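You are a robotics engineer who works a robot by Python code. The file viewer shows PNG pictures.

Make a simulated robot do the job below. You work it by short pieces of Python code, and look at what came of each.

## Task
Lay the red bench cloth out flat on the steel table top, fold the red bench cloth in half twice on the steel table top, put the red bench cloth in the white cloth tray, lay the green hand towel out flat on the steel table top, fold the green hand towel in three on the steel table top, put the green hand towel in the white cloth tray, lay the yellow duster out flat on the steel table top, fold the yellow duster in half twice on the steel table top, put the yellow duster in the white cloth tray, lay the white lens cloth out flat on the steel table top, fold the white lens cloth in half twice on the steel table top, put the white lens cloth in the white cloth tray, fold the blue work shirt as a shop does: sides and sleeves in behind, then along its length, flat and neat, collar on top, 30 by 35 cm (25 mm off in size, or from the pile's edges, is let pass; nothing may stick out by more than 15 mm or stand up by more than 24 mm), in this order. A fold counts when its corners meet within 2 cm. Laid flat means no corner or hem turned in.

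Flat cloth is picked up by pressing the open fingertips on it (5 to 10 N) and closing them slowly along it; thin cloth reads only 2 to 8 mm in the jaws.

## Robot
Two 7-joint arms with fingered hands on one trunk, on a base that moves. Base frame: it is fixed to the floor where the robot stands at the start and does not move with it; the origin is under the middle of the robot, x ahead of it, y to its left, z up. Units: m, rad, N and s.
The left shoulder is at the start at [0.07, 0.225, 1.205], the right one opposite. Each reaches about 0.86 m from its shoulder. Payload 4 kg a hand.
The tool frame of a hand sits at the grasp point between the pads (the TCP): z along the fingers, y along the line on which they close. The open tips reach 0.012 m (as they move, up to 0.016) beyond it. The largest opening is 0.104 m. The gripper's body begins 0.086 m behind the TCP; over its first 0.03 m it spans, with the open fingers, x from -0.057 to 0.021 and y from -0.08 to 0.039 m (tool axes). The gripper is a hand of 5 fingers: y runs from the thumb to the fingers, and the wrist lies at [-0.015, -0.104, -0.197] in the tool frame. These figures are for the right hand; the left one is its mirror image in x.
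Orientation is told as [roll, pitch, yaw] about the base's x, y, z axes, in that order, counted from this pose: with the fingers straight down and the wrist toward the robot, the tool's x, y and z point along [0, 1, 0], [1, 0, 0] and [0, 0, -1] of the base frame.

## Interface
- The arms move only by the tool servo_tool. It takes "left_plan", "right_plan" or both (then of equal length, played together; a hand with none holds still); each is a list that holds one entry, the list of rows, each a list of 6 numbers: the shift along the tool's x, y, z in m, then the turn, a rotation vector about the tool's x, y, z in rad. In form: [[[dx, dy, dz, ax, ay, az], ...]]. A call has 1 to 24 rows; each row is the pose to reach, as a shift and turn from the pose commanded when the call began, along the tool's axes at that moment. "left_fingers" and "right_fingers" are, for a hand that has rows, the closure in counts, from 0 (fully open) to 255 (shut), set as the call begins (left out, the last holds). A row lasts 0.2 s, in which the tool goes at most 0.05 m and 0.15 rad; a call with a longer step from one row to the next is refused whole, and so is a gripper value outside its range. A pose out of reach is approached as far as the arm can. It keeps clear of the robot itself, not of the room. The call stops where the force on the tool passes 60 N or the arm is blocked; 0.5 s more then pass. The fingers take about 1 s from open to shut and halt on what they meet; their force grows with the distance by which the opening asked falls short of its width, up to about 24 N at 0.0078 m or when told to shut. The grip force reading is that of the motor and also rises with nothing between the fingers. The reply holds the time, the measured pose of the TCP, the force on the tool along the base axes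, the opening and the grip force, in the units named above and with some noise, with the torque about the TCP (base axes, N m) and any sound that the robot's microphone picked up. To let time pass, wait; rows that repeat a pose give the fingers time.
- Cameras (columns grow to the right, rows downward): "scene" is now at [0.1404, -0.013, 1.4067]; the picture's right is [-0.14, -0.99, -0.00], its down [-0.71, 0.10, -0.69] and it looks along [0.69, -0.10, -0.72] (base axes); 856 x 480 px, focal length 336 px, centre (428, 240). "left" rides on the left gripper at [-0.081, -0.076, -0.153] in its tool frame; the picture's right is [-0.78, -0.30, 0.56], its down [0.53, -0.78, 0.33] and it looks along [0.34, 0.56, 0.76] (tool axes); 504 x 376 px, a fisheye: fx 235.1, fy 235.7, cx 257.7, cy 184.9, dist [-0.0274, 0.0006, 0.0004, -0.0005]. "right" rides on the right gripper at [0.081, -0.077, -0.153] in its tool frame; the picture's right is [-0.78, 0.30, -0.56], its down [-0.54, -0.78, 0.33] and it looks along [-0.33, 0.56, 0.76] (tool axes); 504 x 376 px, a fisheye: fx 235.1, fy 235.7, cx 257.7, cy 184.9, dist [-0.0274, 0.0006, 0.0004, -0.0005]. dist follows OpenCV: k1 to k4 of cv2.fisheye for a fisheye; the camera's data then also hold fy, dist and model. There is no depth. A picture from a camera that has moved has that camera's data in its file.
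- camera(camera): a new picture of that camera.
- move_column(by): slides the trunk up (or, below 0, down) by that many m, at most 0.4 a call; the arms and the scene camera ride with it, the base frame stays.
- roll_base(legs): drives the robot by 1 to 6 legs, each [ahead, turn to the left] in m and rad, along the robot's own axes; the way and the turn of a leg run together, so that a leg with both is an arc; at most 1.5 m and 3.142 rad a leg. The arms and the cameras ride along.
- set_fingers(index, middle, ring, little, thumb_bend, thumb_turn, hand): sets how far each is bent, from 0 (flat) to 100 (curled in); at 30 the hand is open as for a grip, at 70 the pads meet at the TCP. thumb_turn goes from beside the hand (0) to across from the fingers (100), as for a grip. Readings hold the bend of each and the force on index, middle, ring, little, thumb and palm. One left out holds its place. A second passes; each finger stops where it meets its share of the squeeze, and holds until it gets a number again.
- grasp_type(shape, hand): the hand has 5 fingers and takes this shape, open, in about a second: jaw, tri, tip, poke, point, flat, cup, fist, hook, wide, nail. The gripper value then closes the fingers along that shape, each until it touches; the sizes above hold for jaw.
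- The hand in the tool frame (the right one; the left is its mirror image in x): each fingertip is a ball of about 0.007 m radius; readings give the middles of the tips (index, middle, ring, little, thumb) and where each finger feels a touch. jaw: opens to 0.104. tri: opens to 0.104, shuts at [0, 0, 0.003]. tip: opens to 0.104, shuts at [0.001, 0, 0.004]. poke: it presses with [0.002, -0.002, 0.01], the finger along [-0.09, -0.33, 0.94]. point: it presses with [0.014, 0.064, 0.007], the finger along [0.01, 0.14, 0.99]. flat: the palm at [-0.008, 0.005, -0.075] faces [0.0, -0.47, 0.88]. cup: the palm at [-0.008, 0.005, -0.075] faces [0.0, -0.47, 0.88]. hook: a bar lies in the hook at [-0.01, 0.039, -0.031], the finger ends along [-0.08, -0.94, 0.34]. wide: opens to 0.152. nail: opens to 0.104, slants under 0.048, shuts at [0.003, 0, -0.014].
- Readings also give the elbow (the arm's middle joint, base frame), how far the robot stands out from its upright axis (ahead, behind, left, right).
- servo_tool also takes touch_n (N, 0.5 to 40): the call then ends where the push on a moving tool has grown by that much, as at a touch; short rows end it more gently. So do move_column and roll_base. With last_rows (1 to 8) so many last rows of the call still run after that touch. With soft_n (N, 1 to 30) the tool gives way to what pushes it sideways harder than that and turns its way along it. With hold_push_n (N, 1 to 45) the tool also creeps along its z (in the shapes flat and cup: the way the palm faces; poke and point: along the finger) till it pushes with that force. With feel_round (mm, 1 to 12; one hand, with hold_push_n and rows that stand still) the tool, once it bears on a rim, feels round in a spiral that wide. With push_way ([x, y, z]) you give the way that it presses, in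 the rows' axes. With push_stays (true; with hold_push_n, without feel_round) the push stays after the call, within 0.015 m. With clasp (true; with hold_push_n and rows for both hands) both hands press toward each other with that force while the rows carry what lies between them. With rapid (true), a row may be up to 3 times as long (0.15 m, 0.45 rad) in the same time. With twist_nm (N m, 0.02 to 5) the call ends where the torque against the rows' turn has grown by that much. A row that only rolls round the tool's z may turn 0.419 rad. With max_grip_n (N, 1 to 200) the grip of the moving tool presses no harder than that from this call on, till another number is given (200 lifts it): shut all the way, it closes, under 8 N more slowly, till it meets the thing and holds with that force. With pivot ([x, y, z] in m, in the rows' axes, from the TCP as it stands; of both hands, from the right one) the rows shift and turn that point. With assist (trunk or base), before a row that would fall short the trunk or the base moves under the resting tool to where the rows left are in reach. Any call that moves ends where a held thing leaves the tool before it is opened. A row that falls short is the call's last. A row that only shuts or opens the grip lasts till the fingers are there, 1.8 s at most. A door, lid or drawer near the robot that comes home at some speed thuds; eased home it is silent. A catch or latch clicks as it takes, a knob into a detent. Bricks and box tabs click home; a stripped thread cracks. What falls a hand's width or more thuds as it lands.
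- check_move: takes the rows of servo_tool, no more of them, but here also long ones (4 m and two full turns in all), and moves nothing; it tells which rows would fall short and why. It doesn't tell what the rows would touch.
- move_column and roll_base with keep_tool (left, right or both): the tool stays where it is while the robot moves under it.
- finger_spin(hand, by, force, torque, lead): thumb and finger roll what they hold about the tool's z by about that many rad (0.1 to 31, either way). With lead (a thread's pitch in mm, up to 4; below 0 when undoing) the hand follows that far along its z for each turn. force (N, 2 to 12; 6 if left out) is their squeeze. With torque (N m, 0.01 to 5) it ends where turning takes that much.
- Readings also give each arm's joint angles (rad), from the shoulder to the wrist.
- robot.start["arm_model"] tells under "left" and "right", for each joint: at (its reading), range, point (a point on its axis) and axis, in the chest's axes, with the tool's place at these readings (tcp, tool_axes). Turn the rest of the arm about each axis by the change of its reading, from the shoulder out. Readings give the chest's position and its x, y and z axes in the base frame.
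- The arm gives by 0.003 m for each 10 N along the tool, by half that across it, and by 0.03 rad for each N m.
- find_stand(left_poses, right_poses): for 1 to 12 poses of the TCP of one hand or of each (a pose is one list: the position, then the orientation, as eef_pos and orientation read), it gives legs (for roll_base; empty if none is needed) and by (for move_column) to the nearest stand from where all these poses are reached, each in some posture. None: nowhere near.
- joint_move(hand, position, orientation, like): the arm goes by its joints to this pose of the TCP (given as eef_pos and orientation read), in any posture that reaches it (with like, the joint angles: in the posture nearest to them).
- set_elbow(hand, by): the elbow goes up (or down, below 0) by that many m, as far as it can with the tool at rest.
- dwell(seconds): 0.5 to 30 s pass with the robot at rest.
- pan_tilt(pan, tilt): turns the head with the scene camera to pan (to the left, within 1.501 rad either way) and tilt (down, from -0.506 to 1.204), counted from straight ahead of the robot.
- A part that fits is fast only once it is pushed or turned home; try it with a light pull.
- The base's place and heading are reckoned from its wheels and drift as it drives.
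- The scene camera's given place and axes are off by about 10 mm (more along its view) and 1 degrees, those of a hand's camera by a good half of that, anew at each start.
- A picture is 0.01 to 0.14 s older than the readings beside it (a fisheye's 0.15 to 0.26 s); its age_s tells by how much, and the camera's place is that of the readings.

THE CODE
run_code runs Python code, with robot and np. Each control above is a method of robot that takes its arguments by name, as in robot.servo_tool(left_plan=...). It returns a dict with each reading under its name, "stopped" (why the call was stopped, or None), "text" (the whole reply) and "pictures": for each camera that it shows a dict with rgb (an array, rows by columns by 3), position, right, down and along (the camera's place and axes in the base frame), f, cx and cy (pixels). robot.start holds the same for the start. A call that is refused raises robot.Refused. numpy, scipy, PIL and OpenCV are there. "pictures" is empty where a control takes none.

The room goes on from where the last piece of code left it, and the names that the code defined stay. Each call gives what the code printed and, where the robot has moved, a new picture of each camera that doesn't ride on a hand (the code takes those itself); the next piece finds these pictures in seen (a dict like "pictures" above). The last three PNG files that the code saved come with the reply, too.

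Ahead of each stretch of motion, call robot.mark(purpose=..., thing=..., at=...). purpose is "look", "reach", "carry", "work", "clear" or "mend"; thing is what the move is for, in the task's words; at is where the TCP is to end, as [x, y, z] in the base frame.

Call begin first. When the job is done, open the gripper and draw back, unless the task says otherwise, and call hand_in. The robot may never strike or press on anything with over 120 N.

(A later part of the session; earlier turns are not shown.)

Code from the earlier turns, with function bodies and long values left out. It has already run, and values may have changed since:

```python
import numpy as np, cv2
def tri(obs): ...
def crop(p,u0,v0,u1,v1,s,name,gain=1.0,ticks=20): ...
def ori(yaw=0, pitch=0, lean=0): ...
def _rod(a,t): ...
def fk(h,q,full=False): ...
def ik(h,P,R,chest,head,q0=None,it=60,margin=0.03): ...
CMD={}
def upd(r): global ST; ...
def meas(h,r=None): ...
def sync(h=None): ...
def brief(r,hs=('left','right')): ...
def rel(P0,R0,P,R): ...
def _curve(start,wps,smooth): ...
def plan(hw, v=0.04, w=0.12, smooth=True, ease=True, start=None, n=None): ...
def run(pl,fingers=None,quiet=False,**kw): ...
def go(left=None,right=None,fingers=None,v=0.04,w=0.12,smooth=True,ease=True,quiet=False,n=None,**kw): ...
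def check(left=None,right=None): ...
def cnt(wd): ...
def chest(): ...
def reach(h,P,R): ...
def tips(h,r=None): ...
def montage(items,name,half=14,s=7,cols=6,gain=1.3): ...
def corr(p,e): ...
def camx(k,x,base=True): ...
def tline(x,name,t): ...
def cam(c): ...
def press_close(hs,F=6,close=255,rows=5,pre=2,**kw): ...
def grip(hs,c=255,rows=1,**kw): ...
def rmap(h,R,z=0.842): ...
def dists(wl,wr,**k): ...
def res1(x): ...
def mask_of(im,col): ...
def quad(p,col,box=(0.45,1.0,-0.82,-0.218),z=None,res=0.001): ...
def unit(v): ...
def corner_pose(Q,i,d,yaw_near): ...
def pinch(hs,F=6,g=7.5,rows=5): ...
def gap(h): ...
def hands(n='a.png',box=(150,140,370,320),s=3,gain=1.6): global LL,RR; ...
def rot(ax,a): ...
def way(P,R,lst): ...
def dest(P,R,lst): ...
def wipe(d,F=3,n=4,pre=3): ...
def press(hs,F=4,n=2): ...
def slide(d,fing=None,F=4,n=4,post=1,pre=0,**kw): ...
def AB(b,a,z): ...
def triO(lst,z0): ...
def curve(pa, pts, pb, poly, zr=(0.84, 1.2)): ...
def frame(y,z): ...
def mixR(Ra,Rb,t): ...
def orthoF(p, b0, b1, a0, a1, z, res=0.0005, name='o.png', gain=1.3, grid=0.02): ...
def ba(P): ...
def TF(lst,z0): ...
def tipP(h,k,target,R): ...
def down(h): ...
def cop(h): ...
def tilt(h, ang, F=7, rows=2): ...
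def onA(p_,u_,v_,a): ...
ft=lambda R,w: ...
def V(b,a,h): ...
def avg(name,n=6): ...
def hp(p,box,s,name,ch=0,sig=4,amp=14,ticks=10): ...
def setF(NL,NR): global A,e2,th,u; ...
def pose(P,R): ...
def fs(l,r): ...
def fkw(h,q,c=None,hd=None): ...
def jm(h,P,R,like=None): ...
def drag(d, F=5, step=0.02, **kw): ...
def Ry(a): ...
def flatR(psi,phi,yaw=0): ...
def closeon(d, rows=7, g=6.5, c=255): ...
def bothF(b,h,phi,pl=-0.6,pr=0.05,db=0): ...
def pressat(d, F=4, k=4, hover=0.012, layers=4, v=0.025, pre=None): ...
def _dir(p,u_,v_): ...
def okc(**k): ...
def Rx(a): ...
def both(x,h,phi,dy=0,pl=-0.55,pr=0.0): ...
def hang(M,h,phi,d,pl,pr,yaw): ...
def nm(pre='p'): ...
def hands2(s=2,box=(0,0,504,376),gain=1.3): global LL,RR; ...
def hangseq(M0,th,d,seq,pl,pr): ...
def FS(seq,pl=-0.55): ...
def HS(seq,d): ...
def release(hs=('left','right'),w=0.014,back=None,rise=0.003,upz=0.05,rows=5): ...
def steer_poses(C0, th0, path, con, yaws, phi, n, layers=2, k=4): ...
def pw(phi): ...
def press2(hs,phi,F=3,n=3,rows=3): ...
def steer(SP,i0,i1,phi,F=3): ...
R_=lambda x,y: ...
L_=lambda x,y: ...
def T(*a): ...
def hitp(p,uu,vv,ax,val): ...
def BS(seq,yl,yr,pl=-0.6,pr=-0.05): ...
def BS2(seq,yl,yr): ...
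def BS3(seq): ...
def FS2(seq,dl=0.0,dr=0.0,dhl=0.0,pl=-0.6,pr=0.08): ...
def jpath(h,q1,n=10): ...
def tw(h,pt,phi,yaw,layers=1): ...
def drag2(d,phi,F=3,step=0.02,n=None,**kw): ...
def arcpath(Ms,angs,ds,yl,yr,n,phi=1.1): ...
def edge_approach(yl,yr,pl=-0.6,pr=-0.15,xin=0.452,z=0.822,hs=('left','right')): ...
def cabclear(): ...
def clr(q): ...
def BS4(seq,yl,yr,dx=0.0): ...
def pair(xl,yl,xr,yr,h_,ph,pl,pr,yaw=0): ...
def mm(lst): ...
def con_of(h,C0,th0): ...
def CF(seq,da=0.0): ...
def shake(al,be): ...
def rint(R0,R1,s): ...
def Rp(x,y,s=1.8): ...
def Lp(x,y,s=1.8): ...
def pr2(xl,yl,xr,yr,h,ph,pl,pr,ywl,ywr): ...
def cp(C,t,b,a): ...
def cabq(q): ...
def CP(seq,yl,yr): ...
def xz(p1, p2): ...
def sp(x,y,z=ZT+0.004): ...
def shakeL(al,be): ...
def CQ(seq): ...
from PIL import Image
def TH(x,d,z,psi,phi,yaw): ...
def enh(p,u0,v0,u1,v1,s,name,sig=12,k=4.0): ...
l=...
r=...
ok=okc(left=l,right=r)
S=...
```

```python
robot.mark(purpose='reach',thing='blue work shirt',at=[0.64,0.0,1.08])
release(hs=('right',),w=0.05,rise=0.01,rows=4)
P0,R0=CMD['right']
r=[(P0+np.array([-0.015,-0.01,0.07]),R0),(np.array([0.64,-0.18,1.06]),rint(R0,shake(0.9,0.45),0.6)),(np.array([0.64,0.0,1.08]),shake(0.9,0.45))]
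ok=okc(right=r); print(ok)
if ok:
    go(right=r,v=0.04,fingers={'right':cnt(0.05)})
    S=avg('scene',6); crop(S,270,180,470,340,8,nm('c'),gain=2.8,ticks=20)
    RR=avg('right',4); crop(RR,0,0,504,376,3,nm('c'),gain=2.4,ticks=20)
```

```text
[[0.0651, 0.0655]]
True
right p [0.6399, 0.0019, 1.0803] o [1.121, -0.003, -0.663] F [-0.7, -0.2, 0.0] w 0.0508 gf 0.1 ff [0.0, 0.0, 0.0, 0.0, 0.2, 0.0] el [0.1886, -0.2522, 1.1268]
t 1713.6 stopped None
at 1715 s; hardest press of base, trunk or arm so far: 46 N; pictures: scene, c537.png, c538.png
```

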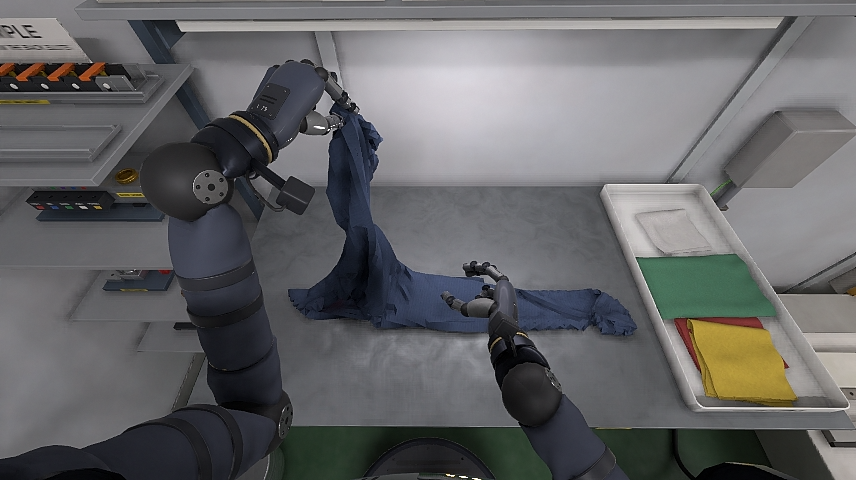

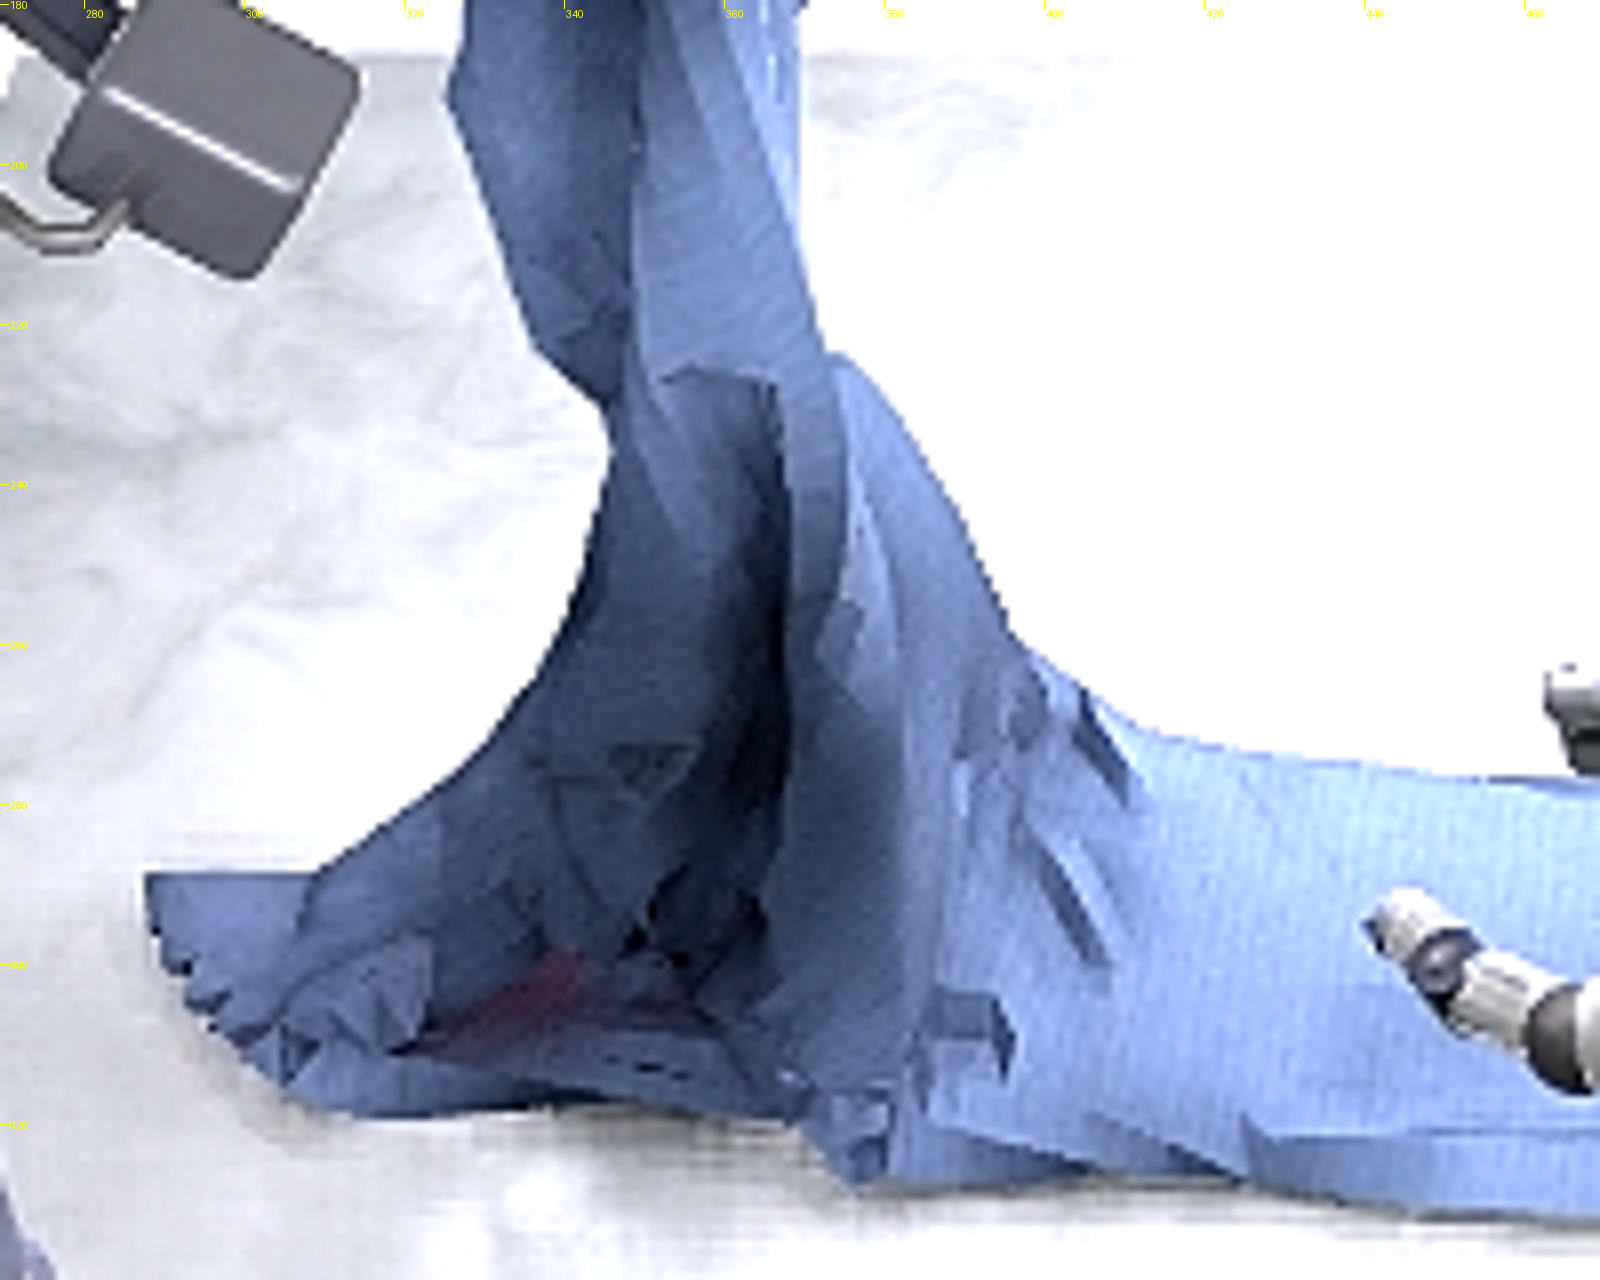

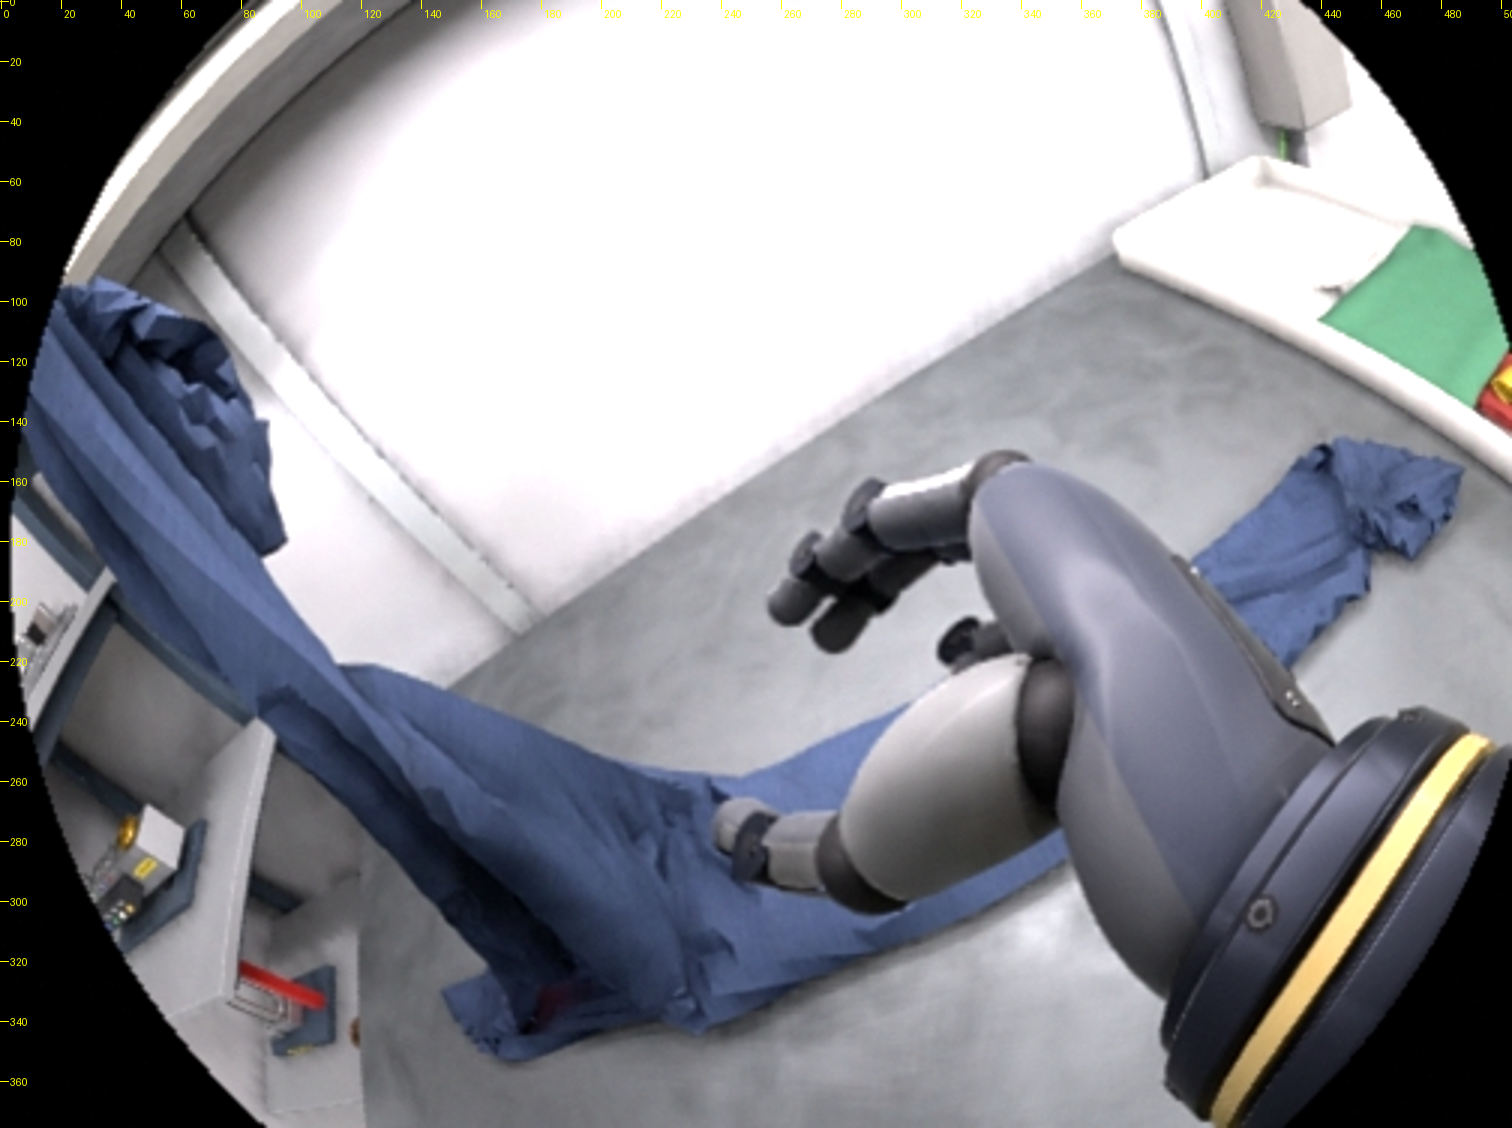

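```python
RR=avg('right',10); S=avg('scene',10)
crop(RR,40,170,250,360,7,nm('c'),gain=3.2,ticks=10)
enh(RR,40,170,250,360,7,nm('e'),sig=6,k=3)
enh(S,300,170,440,340,8,nm('e'),sig=6,k=3)
for a,b in [((366,227),(97,229)),((352,227),(86,234)),((374,223),(113,221)),((375,255),(145,263)),((377,327),(232,343)),((367,314),(226,331)),((288,289),(148,331)),((335,303),(185,333))]:
    T((S,)+a,(RR,)+b)
```

```text
[0.7136 0.1679 1.1395] [0.0014, 0.0014]
[0.7135 0.191  1.1425] [0.0012, 0.0012]
[0.7341 0.1585 1.125 ] [0.002, 0.002]
[0.7042 0.1602 1.0652] [0.0004, 0.0004]
[0.6361 0.1737 0.8695] [0.0001, 0.0001]
[0.6873 0.2118 0.8161] [0.0029, 0.0029]
[0.7374 0.4149 0.8494] [0.0013, 0.0013]
[0.6967 0.2852 0.8579] [0.0021, 0.0021]
at 1715 s; hardest press of base, trunk or arm so far: 46 N; pictures: c539.png, e540.png, e541.png
```

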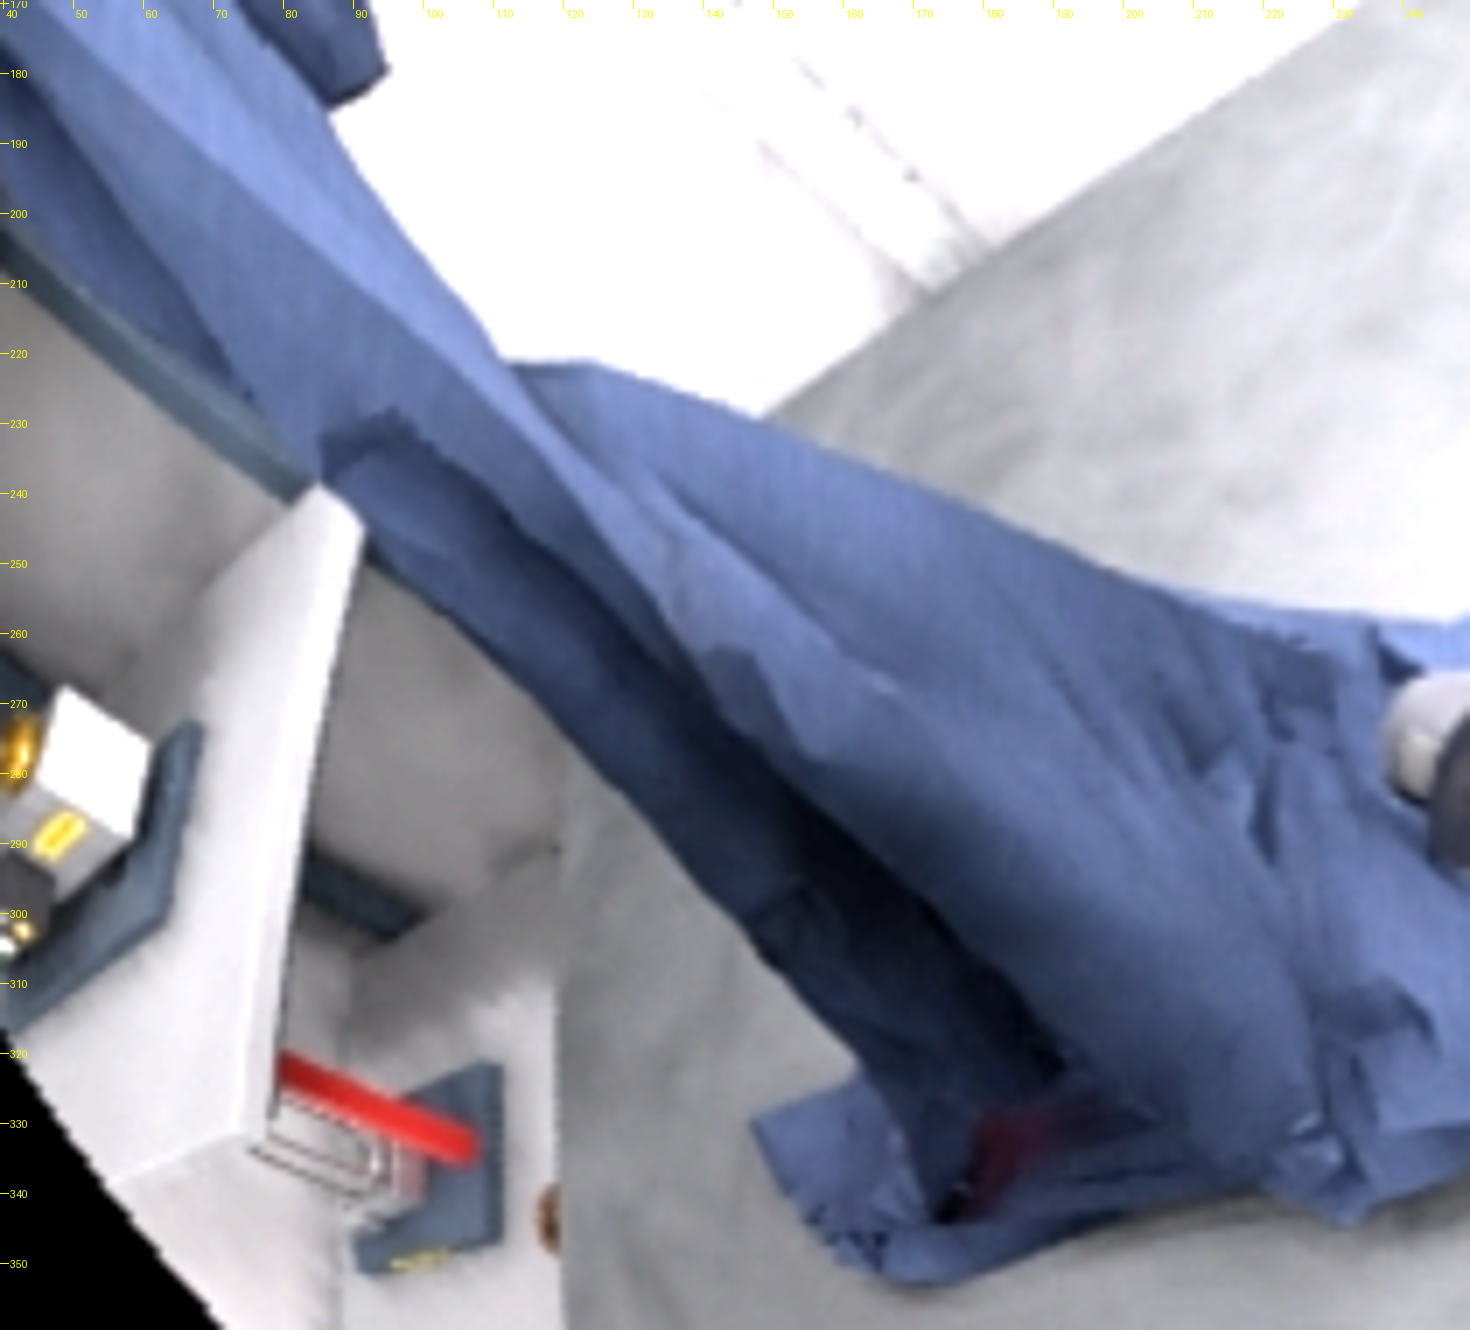

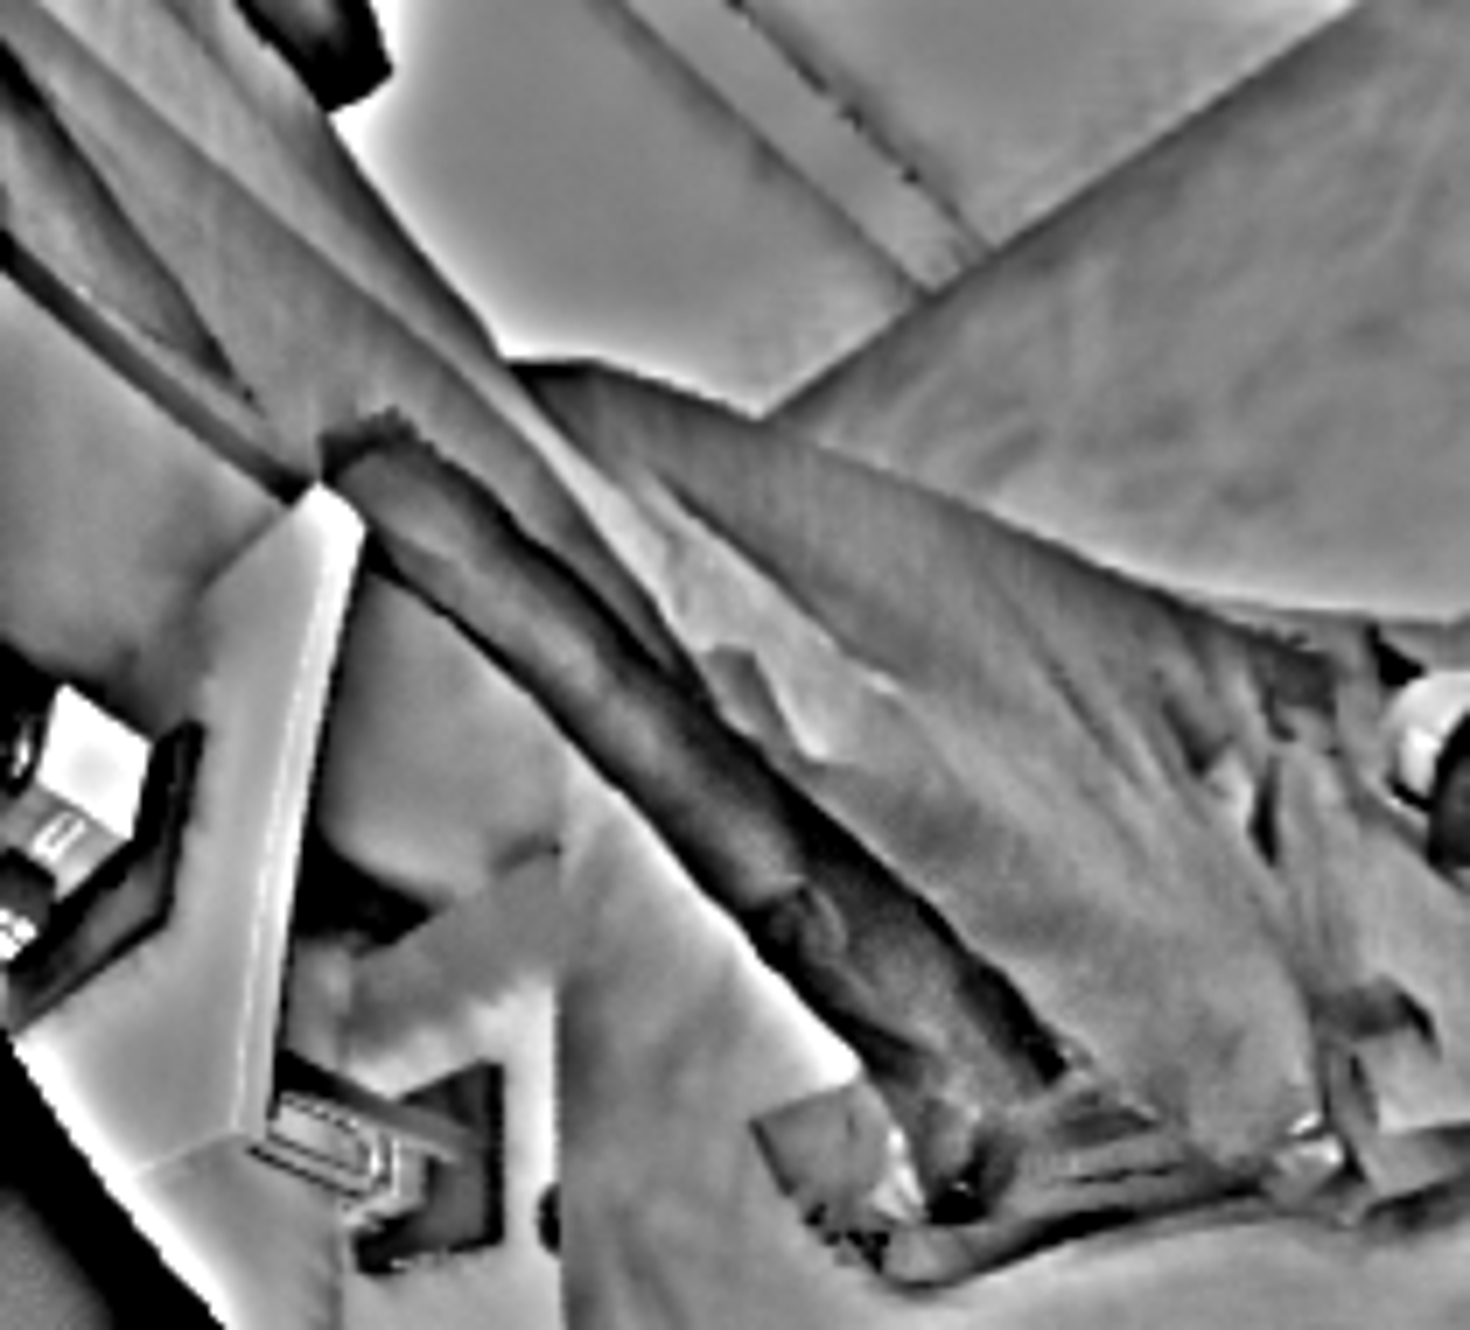

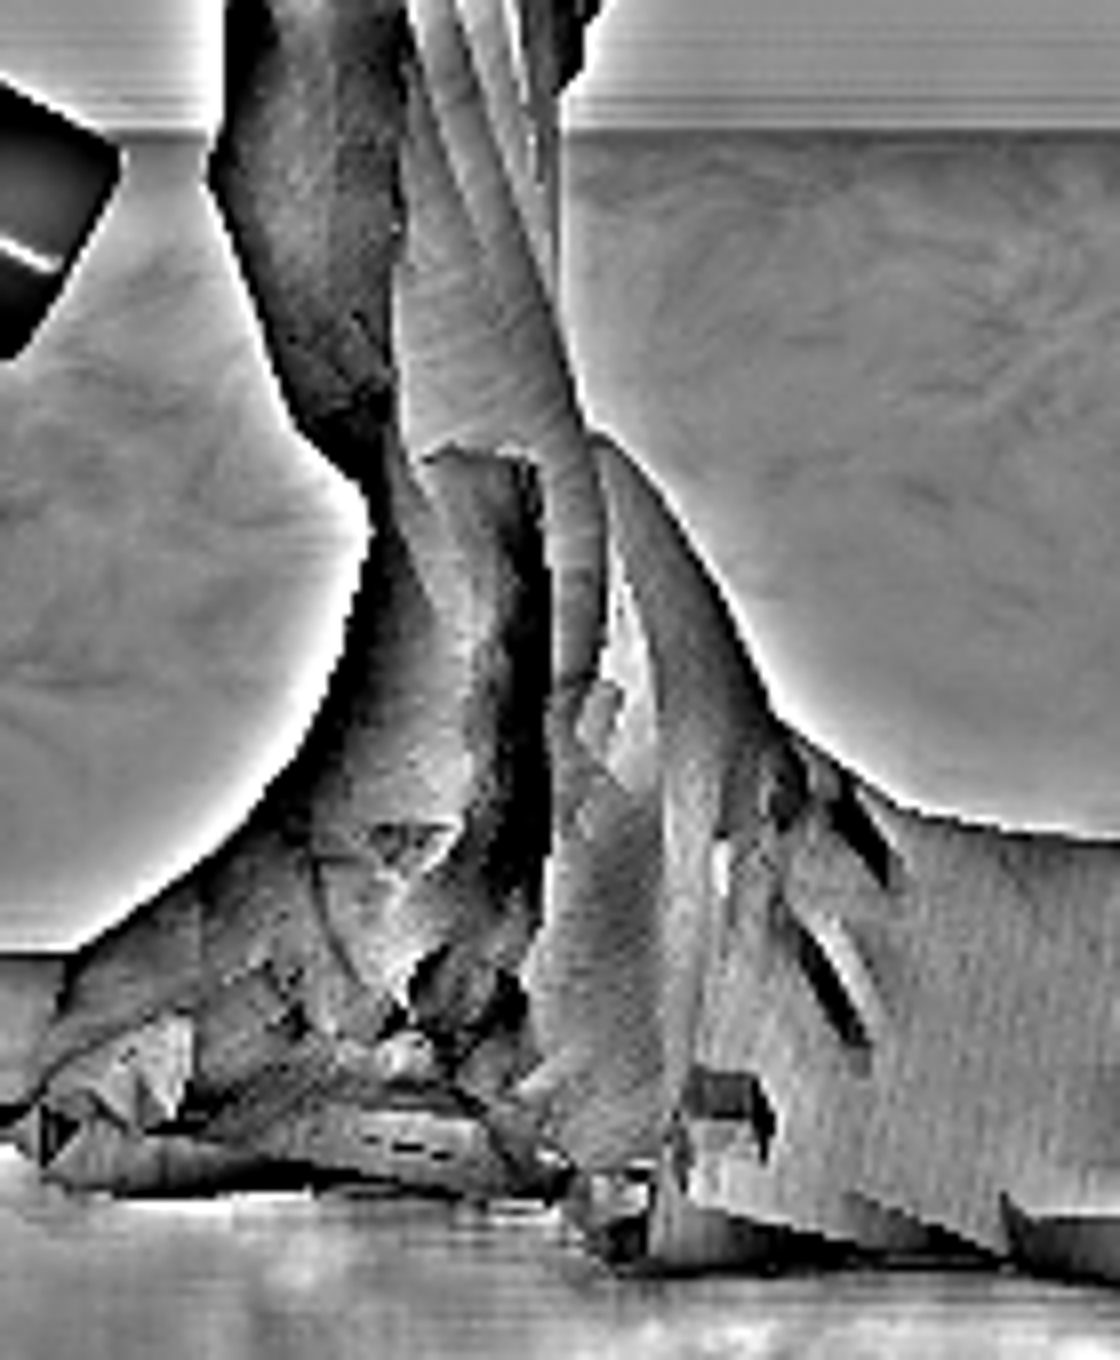

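```python
edgeR=np.array([(97,229),(110,241),(120,249),(130,259),(140,268),(150,279),(160,287),(170,298),(180,308),(190,321)],float)
def match(pa,uv,pb,poly):
    best=None
    for t in np.linspace(0,len(poly)-1,300):
        q=[np.interp(t,np.arange(len(poly)),poly[:,i]) for i in range(2)]
        P,res=tri([(pa,)+tuple(uv),(pb,)+tuple(q)])
        if best is None or res[0]<best[0]: best=(res[0],P,q)
    return best
for uv in [(366.5,228),(367.5,240),(368,250),(368,257),(368,265),(368,275),(366,290)]:
    b=match(S,uv,RR,edgeR); print(uv,np.round(b[1],3),np.round(b[2]),b[0])
for a,b in [((372,262),(148,274)),((378,266),(157,278)),((381,262),(166,267)),((377,255),(146,262))]:
    T((S,)+a,(RR,)+b)
```

```text
(366.5, 228) [0.712 0.166 1.14 ] [ 97. 229.] 0.0009
(367.5, 240) [0.709 0.168 1.109] [115. 245.] 0.0001
(368, 250) [0.705 0.171 1.081] [130. 259.] 0.0001
(368, 257) [0.703 0.174 1.06 ] [141. 269.] 0.0
(368, 265) [0.697 0.177 1.04 ] [151. 280.] 0.0
(368, 275) [0.691 0.18  1.01 ] [165. 293.] 0.0
(366, 290) [0.68  0.19  0.966] [182. 311.] 0.0
[0.6951 0.1663 1.0545] [0.0001, 0.0001]
[0.6881 0.1549 1.0491] [0.0014, 0.0014]
[0.7095 0.1522 1.0341] [0.0009, 0.0009]
[0.7028 0.1559 1.0671] [0.0006, 0.0006]
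at 1715 s; hardest press of base, trunk or arm so far: 46 N; pictures: none, as the robot has not moved
```

```python
Rg=shake(0.7,0.35); Pg=np.array([0.706,0.168,1.052])
robot.mark(purpose='reach',thing='blue work shirt',at=list(Pg))
r=[(Pg-Rg[:,2]*0.07,Rg),(Pg,Rg)]
ok=okc(right=r); print(ok)
if ok:
    go(right=r,v=0.03,fingers={'right':cnt(0.045)})
    S=avg('scene',3); crop(S,300,190,460,330,7,nm('c'),gain=2.8,ticks=20)
    RR=avg('right',3); crop(RR,130,100,400,360,4,nm('c'),gain=2.4,ticks=20)
```

```text
True
right p [0.7039, 0.1681, 1.0527] o [1.219, -0.004, -0.867] F [-0.5, 0.6, -0.2] w 0.0451 gf 0.1 ff [0.0, 0.1, 0.0, 0.0, 0.0, 0.0] el [0.3315, -0.1393, 1.0999]
t 1717.1 stopped None
at 1718 s; hardest press of base, trunk or arm so far: 46 N; pictures: scene, c542.png, c543.png
```

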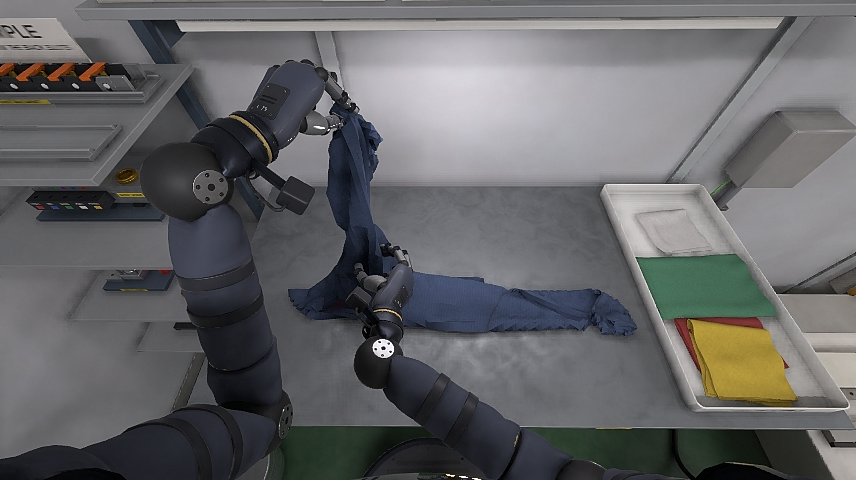

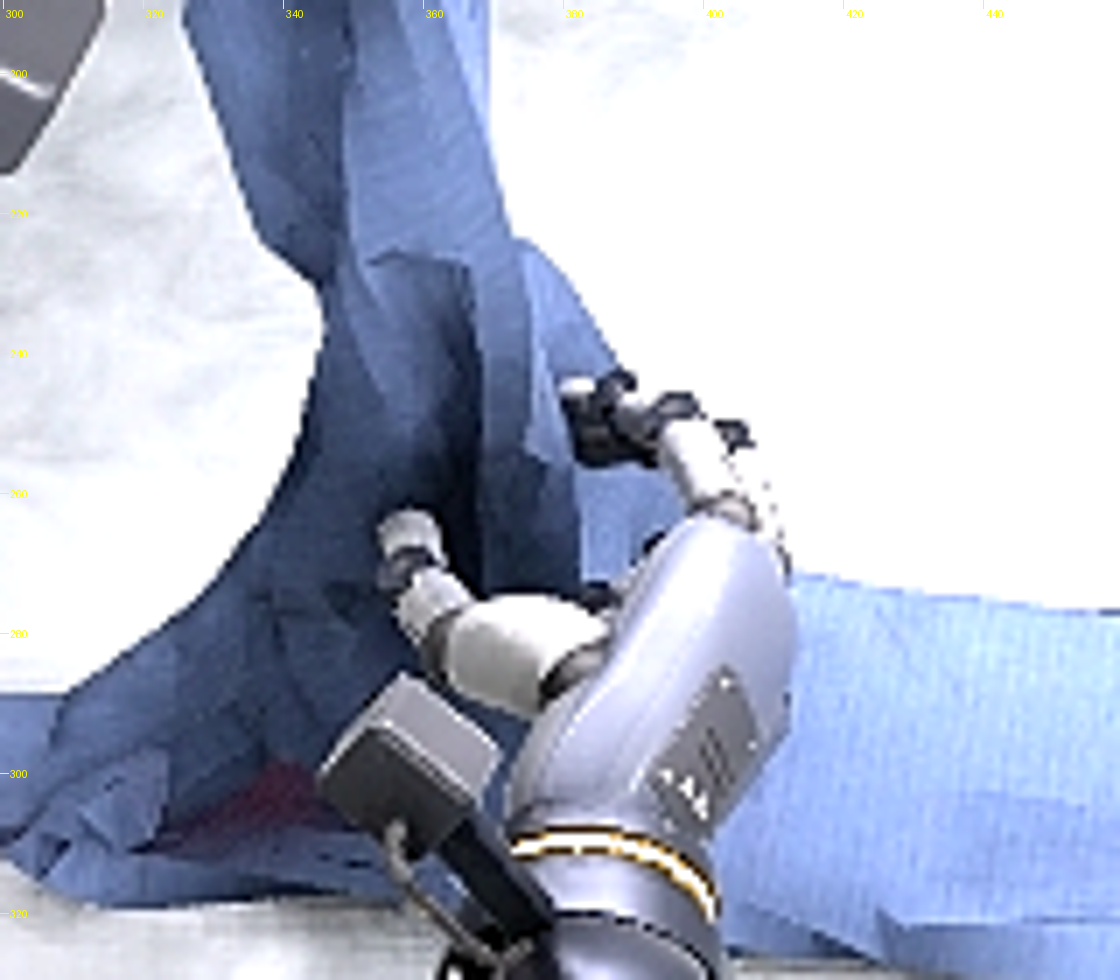

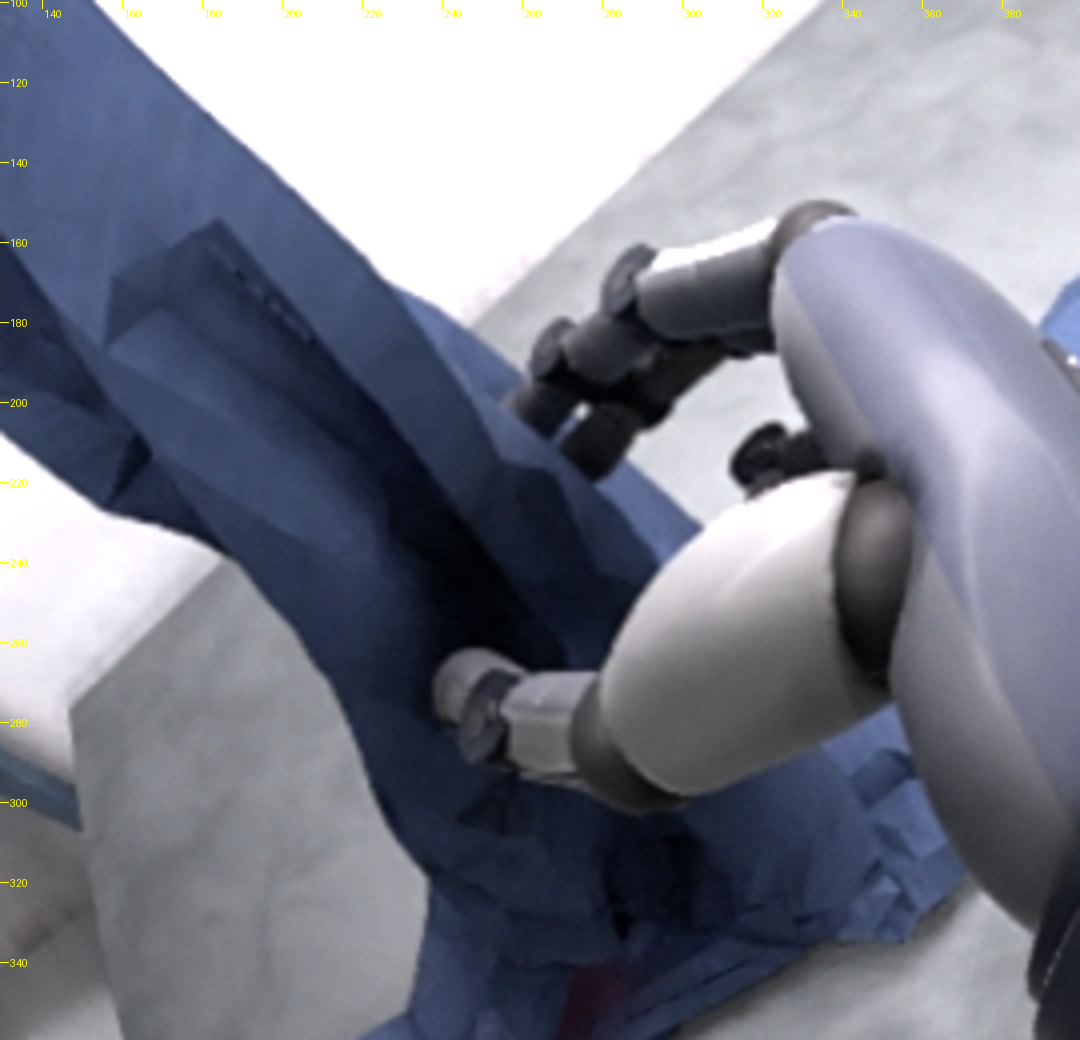

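```python
closeon({'right':[Pg+Rg[:,2]*0.004]},rows=8,g=14)
S=avg('scene',3); crop(S,270,190,460,340,7,nm('c'),gain=2.8,ticks=20)
RR=avg('right',3); crop(RR,130,100,400,360,4,nm('c'),gain=3,ticks=20)
```

```text
right p [0.7061, 0.1727, 1.0502] o [1.219, -0.004, -0.867] F [-0.5, 0.9, 1.3] w 0.0 gf 14.2 ff [0.0, 0.0, 0.1, 0.1, 0.0, 0.1] el [0.3484, -0.1432, 1.0998]
t 1720.8 stopped None 
right gap [0.0174, 0.02]
at 1721 s; hardest press of base, trunk or arm so far: 46 N; pictures: scene, c544.png, c545.png
```

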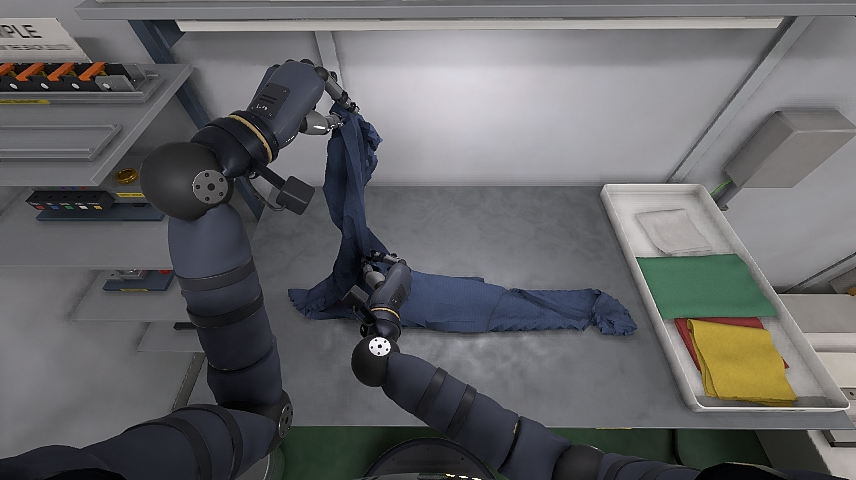

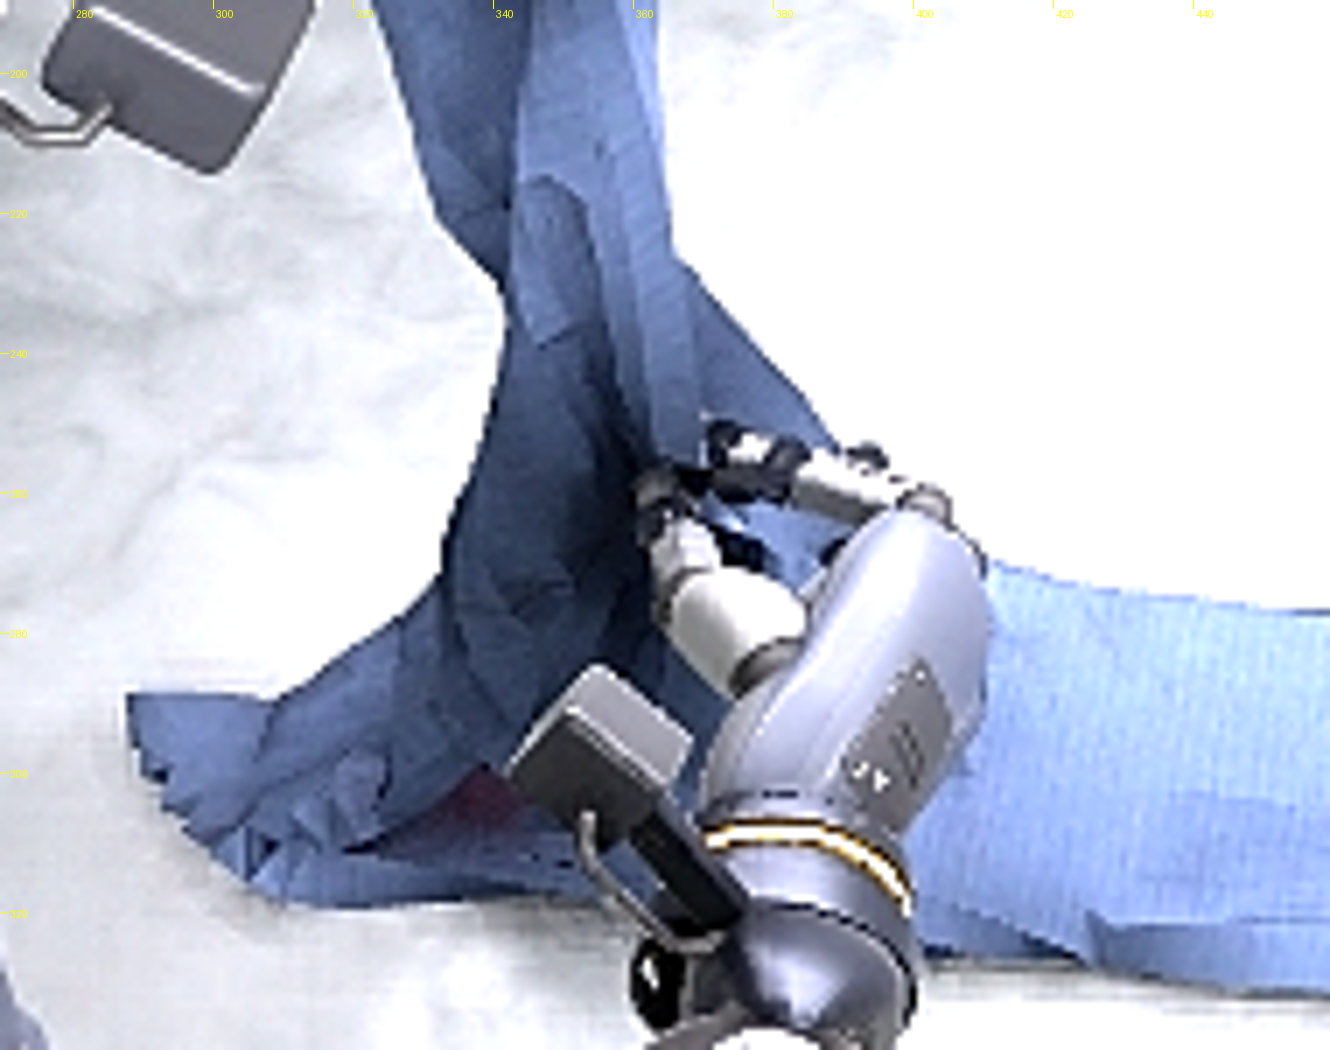

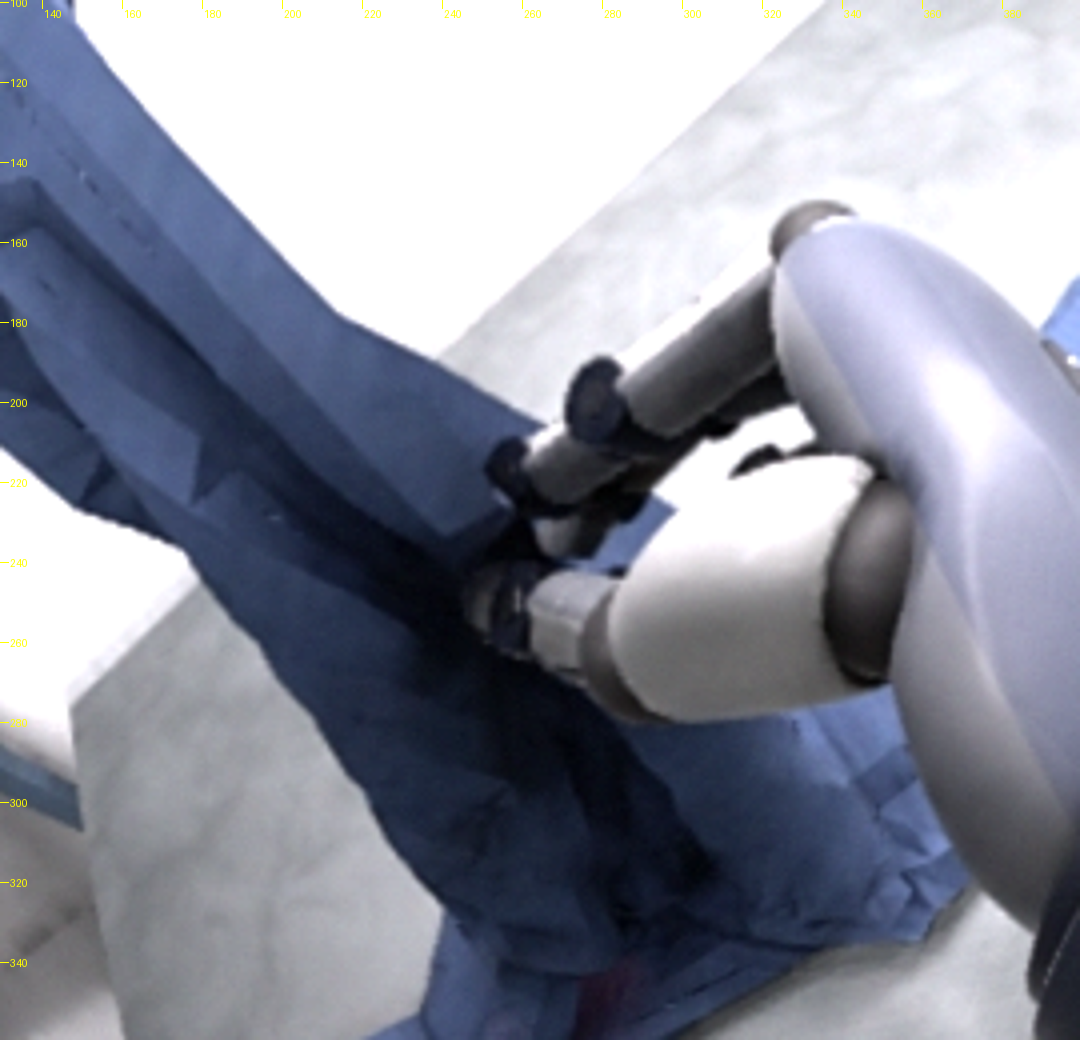

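```python
robot.mark(purpose='work',thing='blue work shirt',at=[0.76,-0.06,1.2])
r=[(np.array([0.70,0.08,1.10]),shake(0.95,0.35)),(np.array([0.76,-0.06,1.2]),shake(1.2,0.4))]
l=[(np.array([0.77,0.17,1.36]),flatR(0,0.7,-0.45)),(np.array([0.78,0.16,1.42]),flatR(0,0.65,-0.45))]
ok=okc(right=r,left=l); print(ok)
if ok:
    go(right=r,left=l,v=0.03)
    print(gap('right'),gap('left'))
    S=avg('scene',6); crop(S,260,100,620,350,4,nm('c'),gain=2.8,ticks=20)
    RR=avg('right',3); crop(RR,0,0,504,376,3,nm('c'),gain=2.6,ticks=20)
```

```text
True
left p [0.782, 0.1599, 1.4201] o [0.001, -0.923, -0.45] F [-0.2, -2.0, -2.1] w 0.0001 gf 13.7 ff [0.1, 0.0, 0.0, 0.0, 0.0, 0.0] el [0.4836, 0.2727, 1.1597]
right p [0.7601, -0.0599, 1.1989] o [1.169, -0.001, -0.374] F [-0.1, 1.5, 1.1] w 0.0 gf 14.2 ff [0.0, 0.0, 0.1, 0.0, 0.1, 0.0] el [0.4059, -0.4422, 1.268]
t 1724.1 stopped None 
[0.0184, 0.0194] [0.0141, 0.0162]
at 1725 s; hardest press of base, trunk or arm so far: 46 N; pictures: scene, c546.png, c547.png
```

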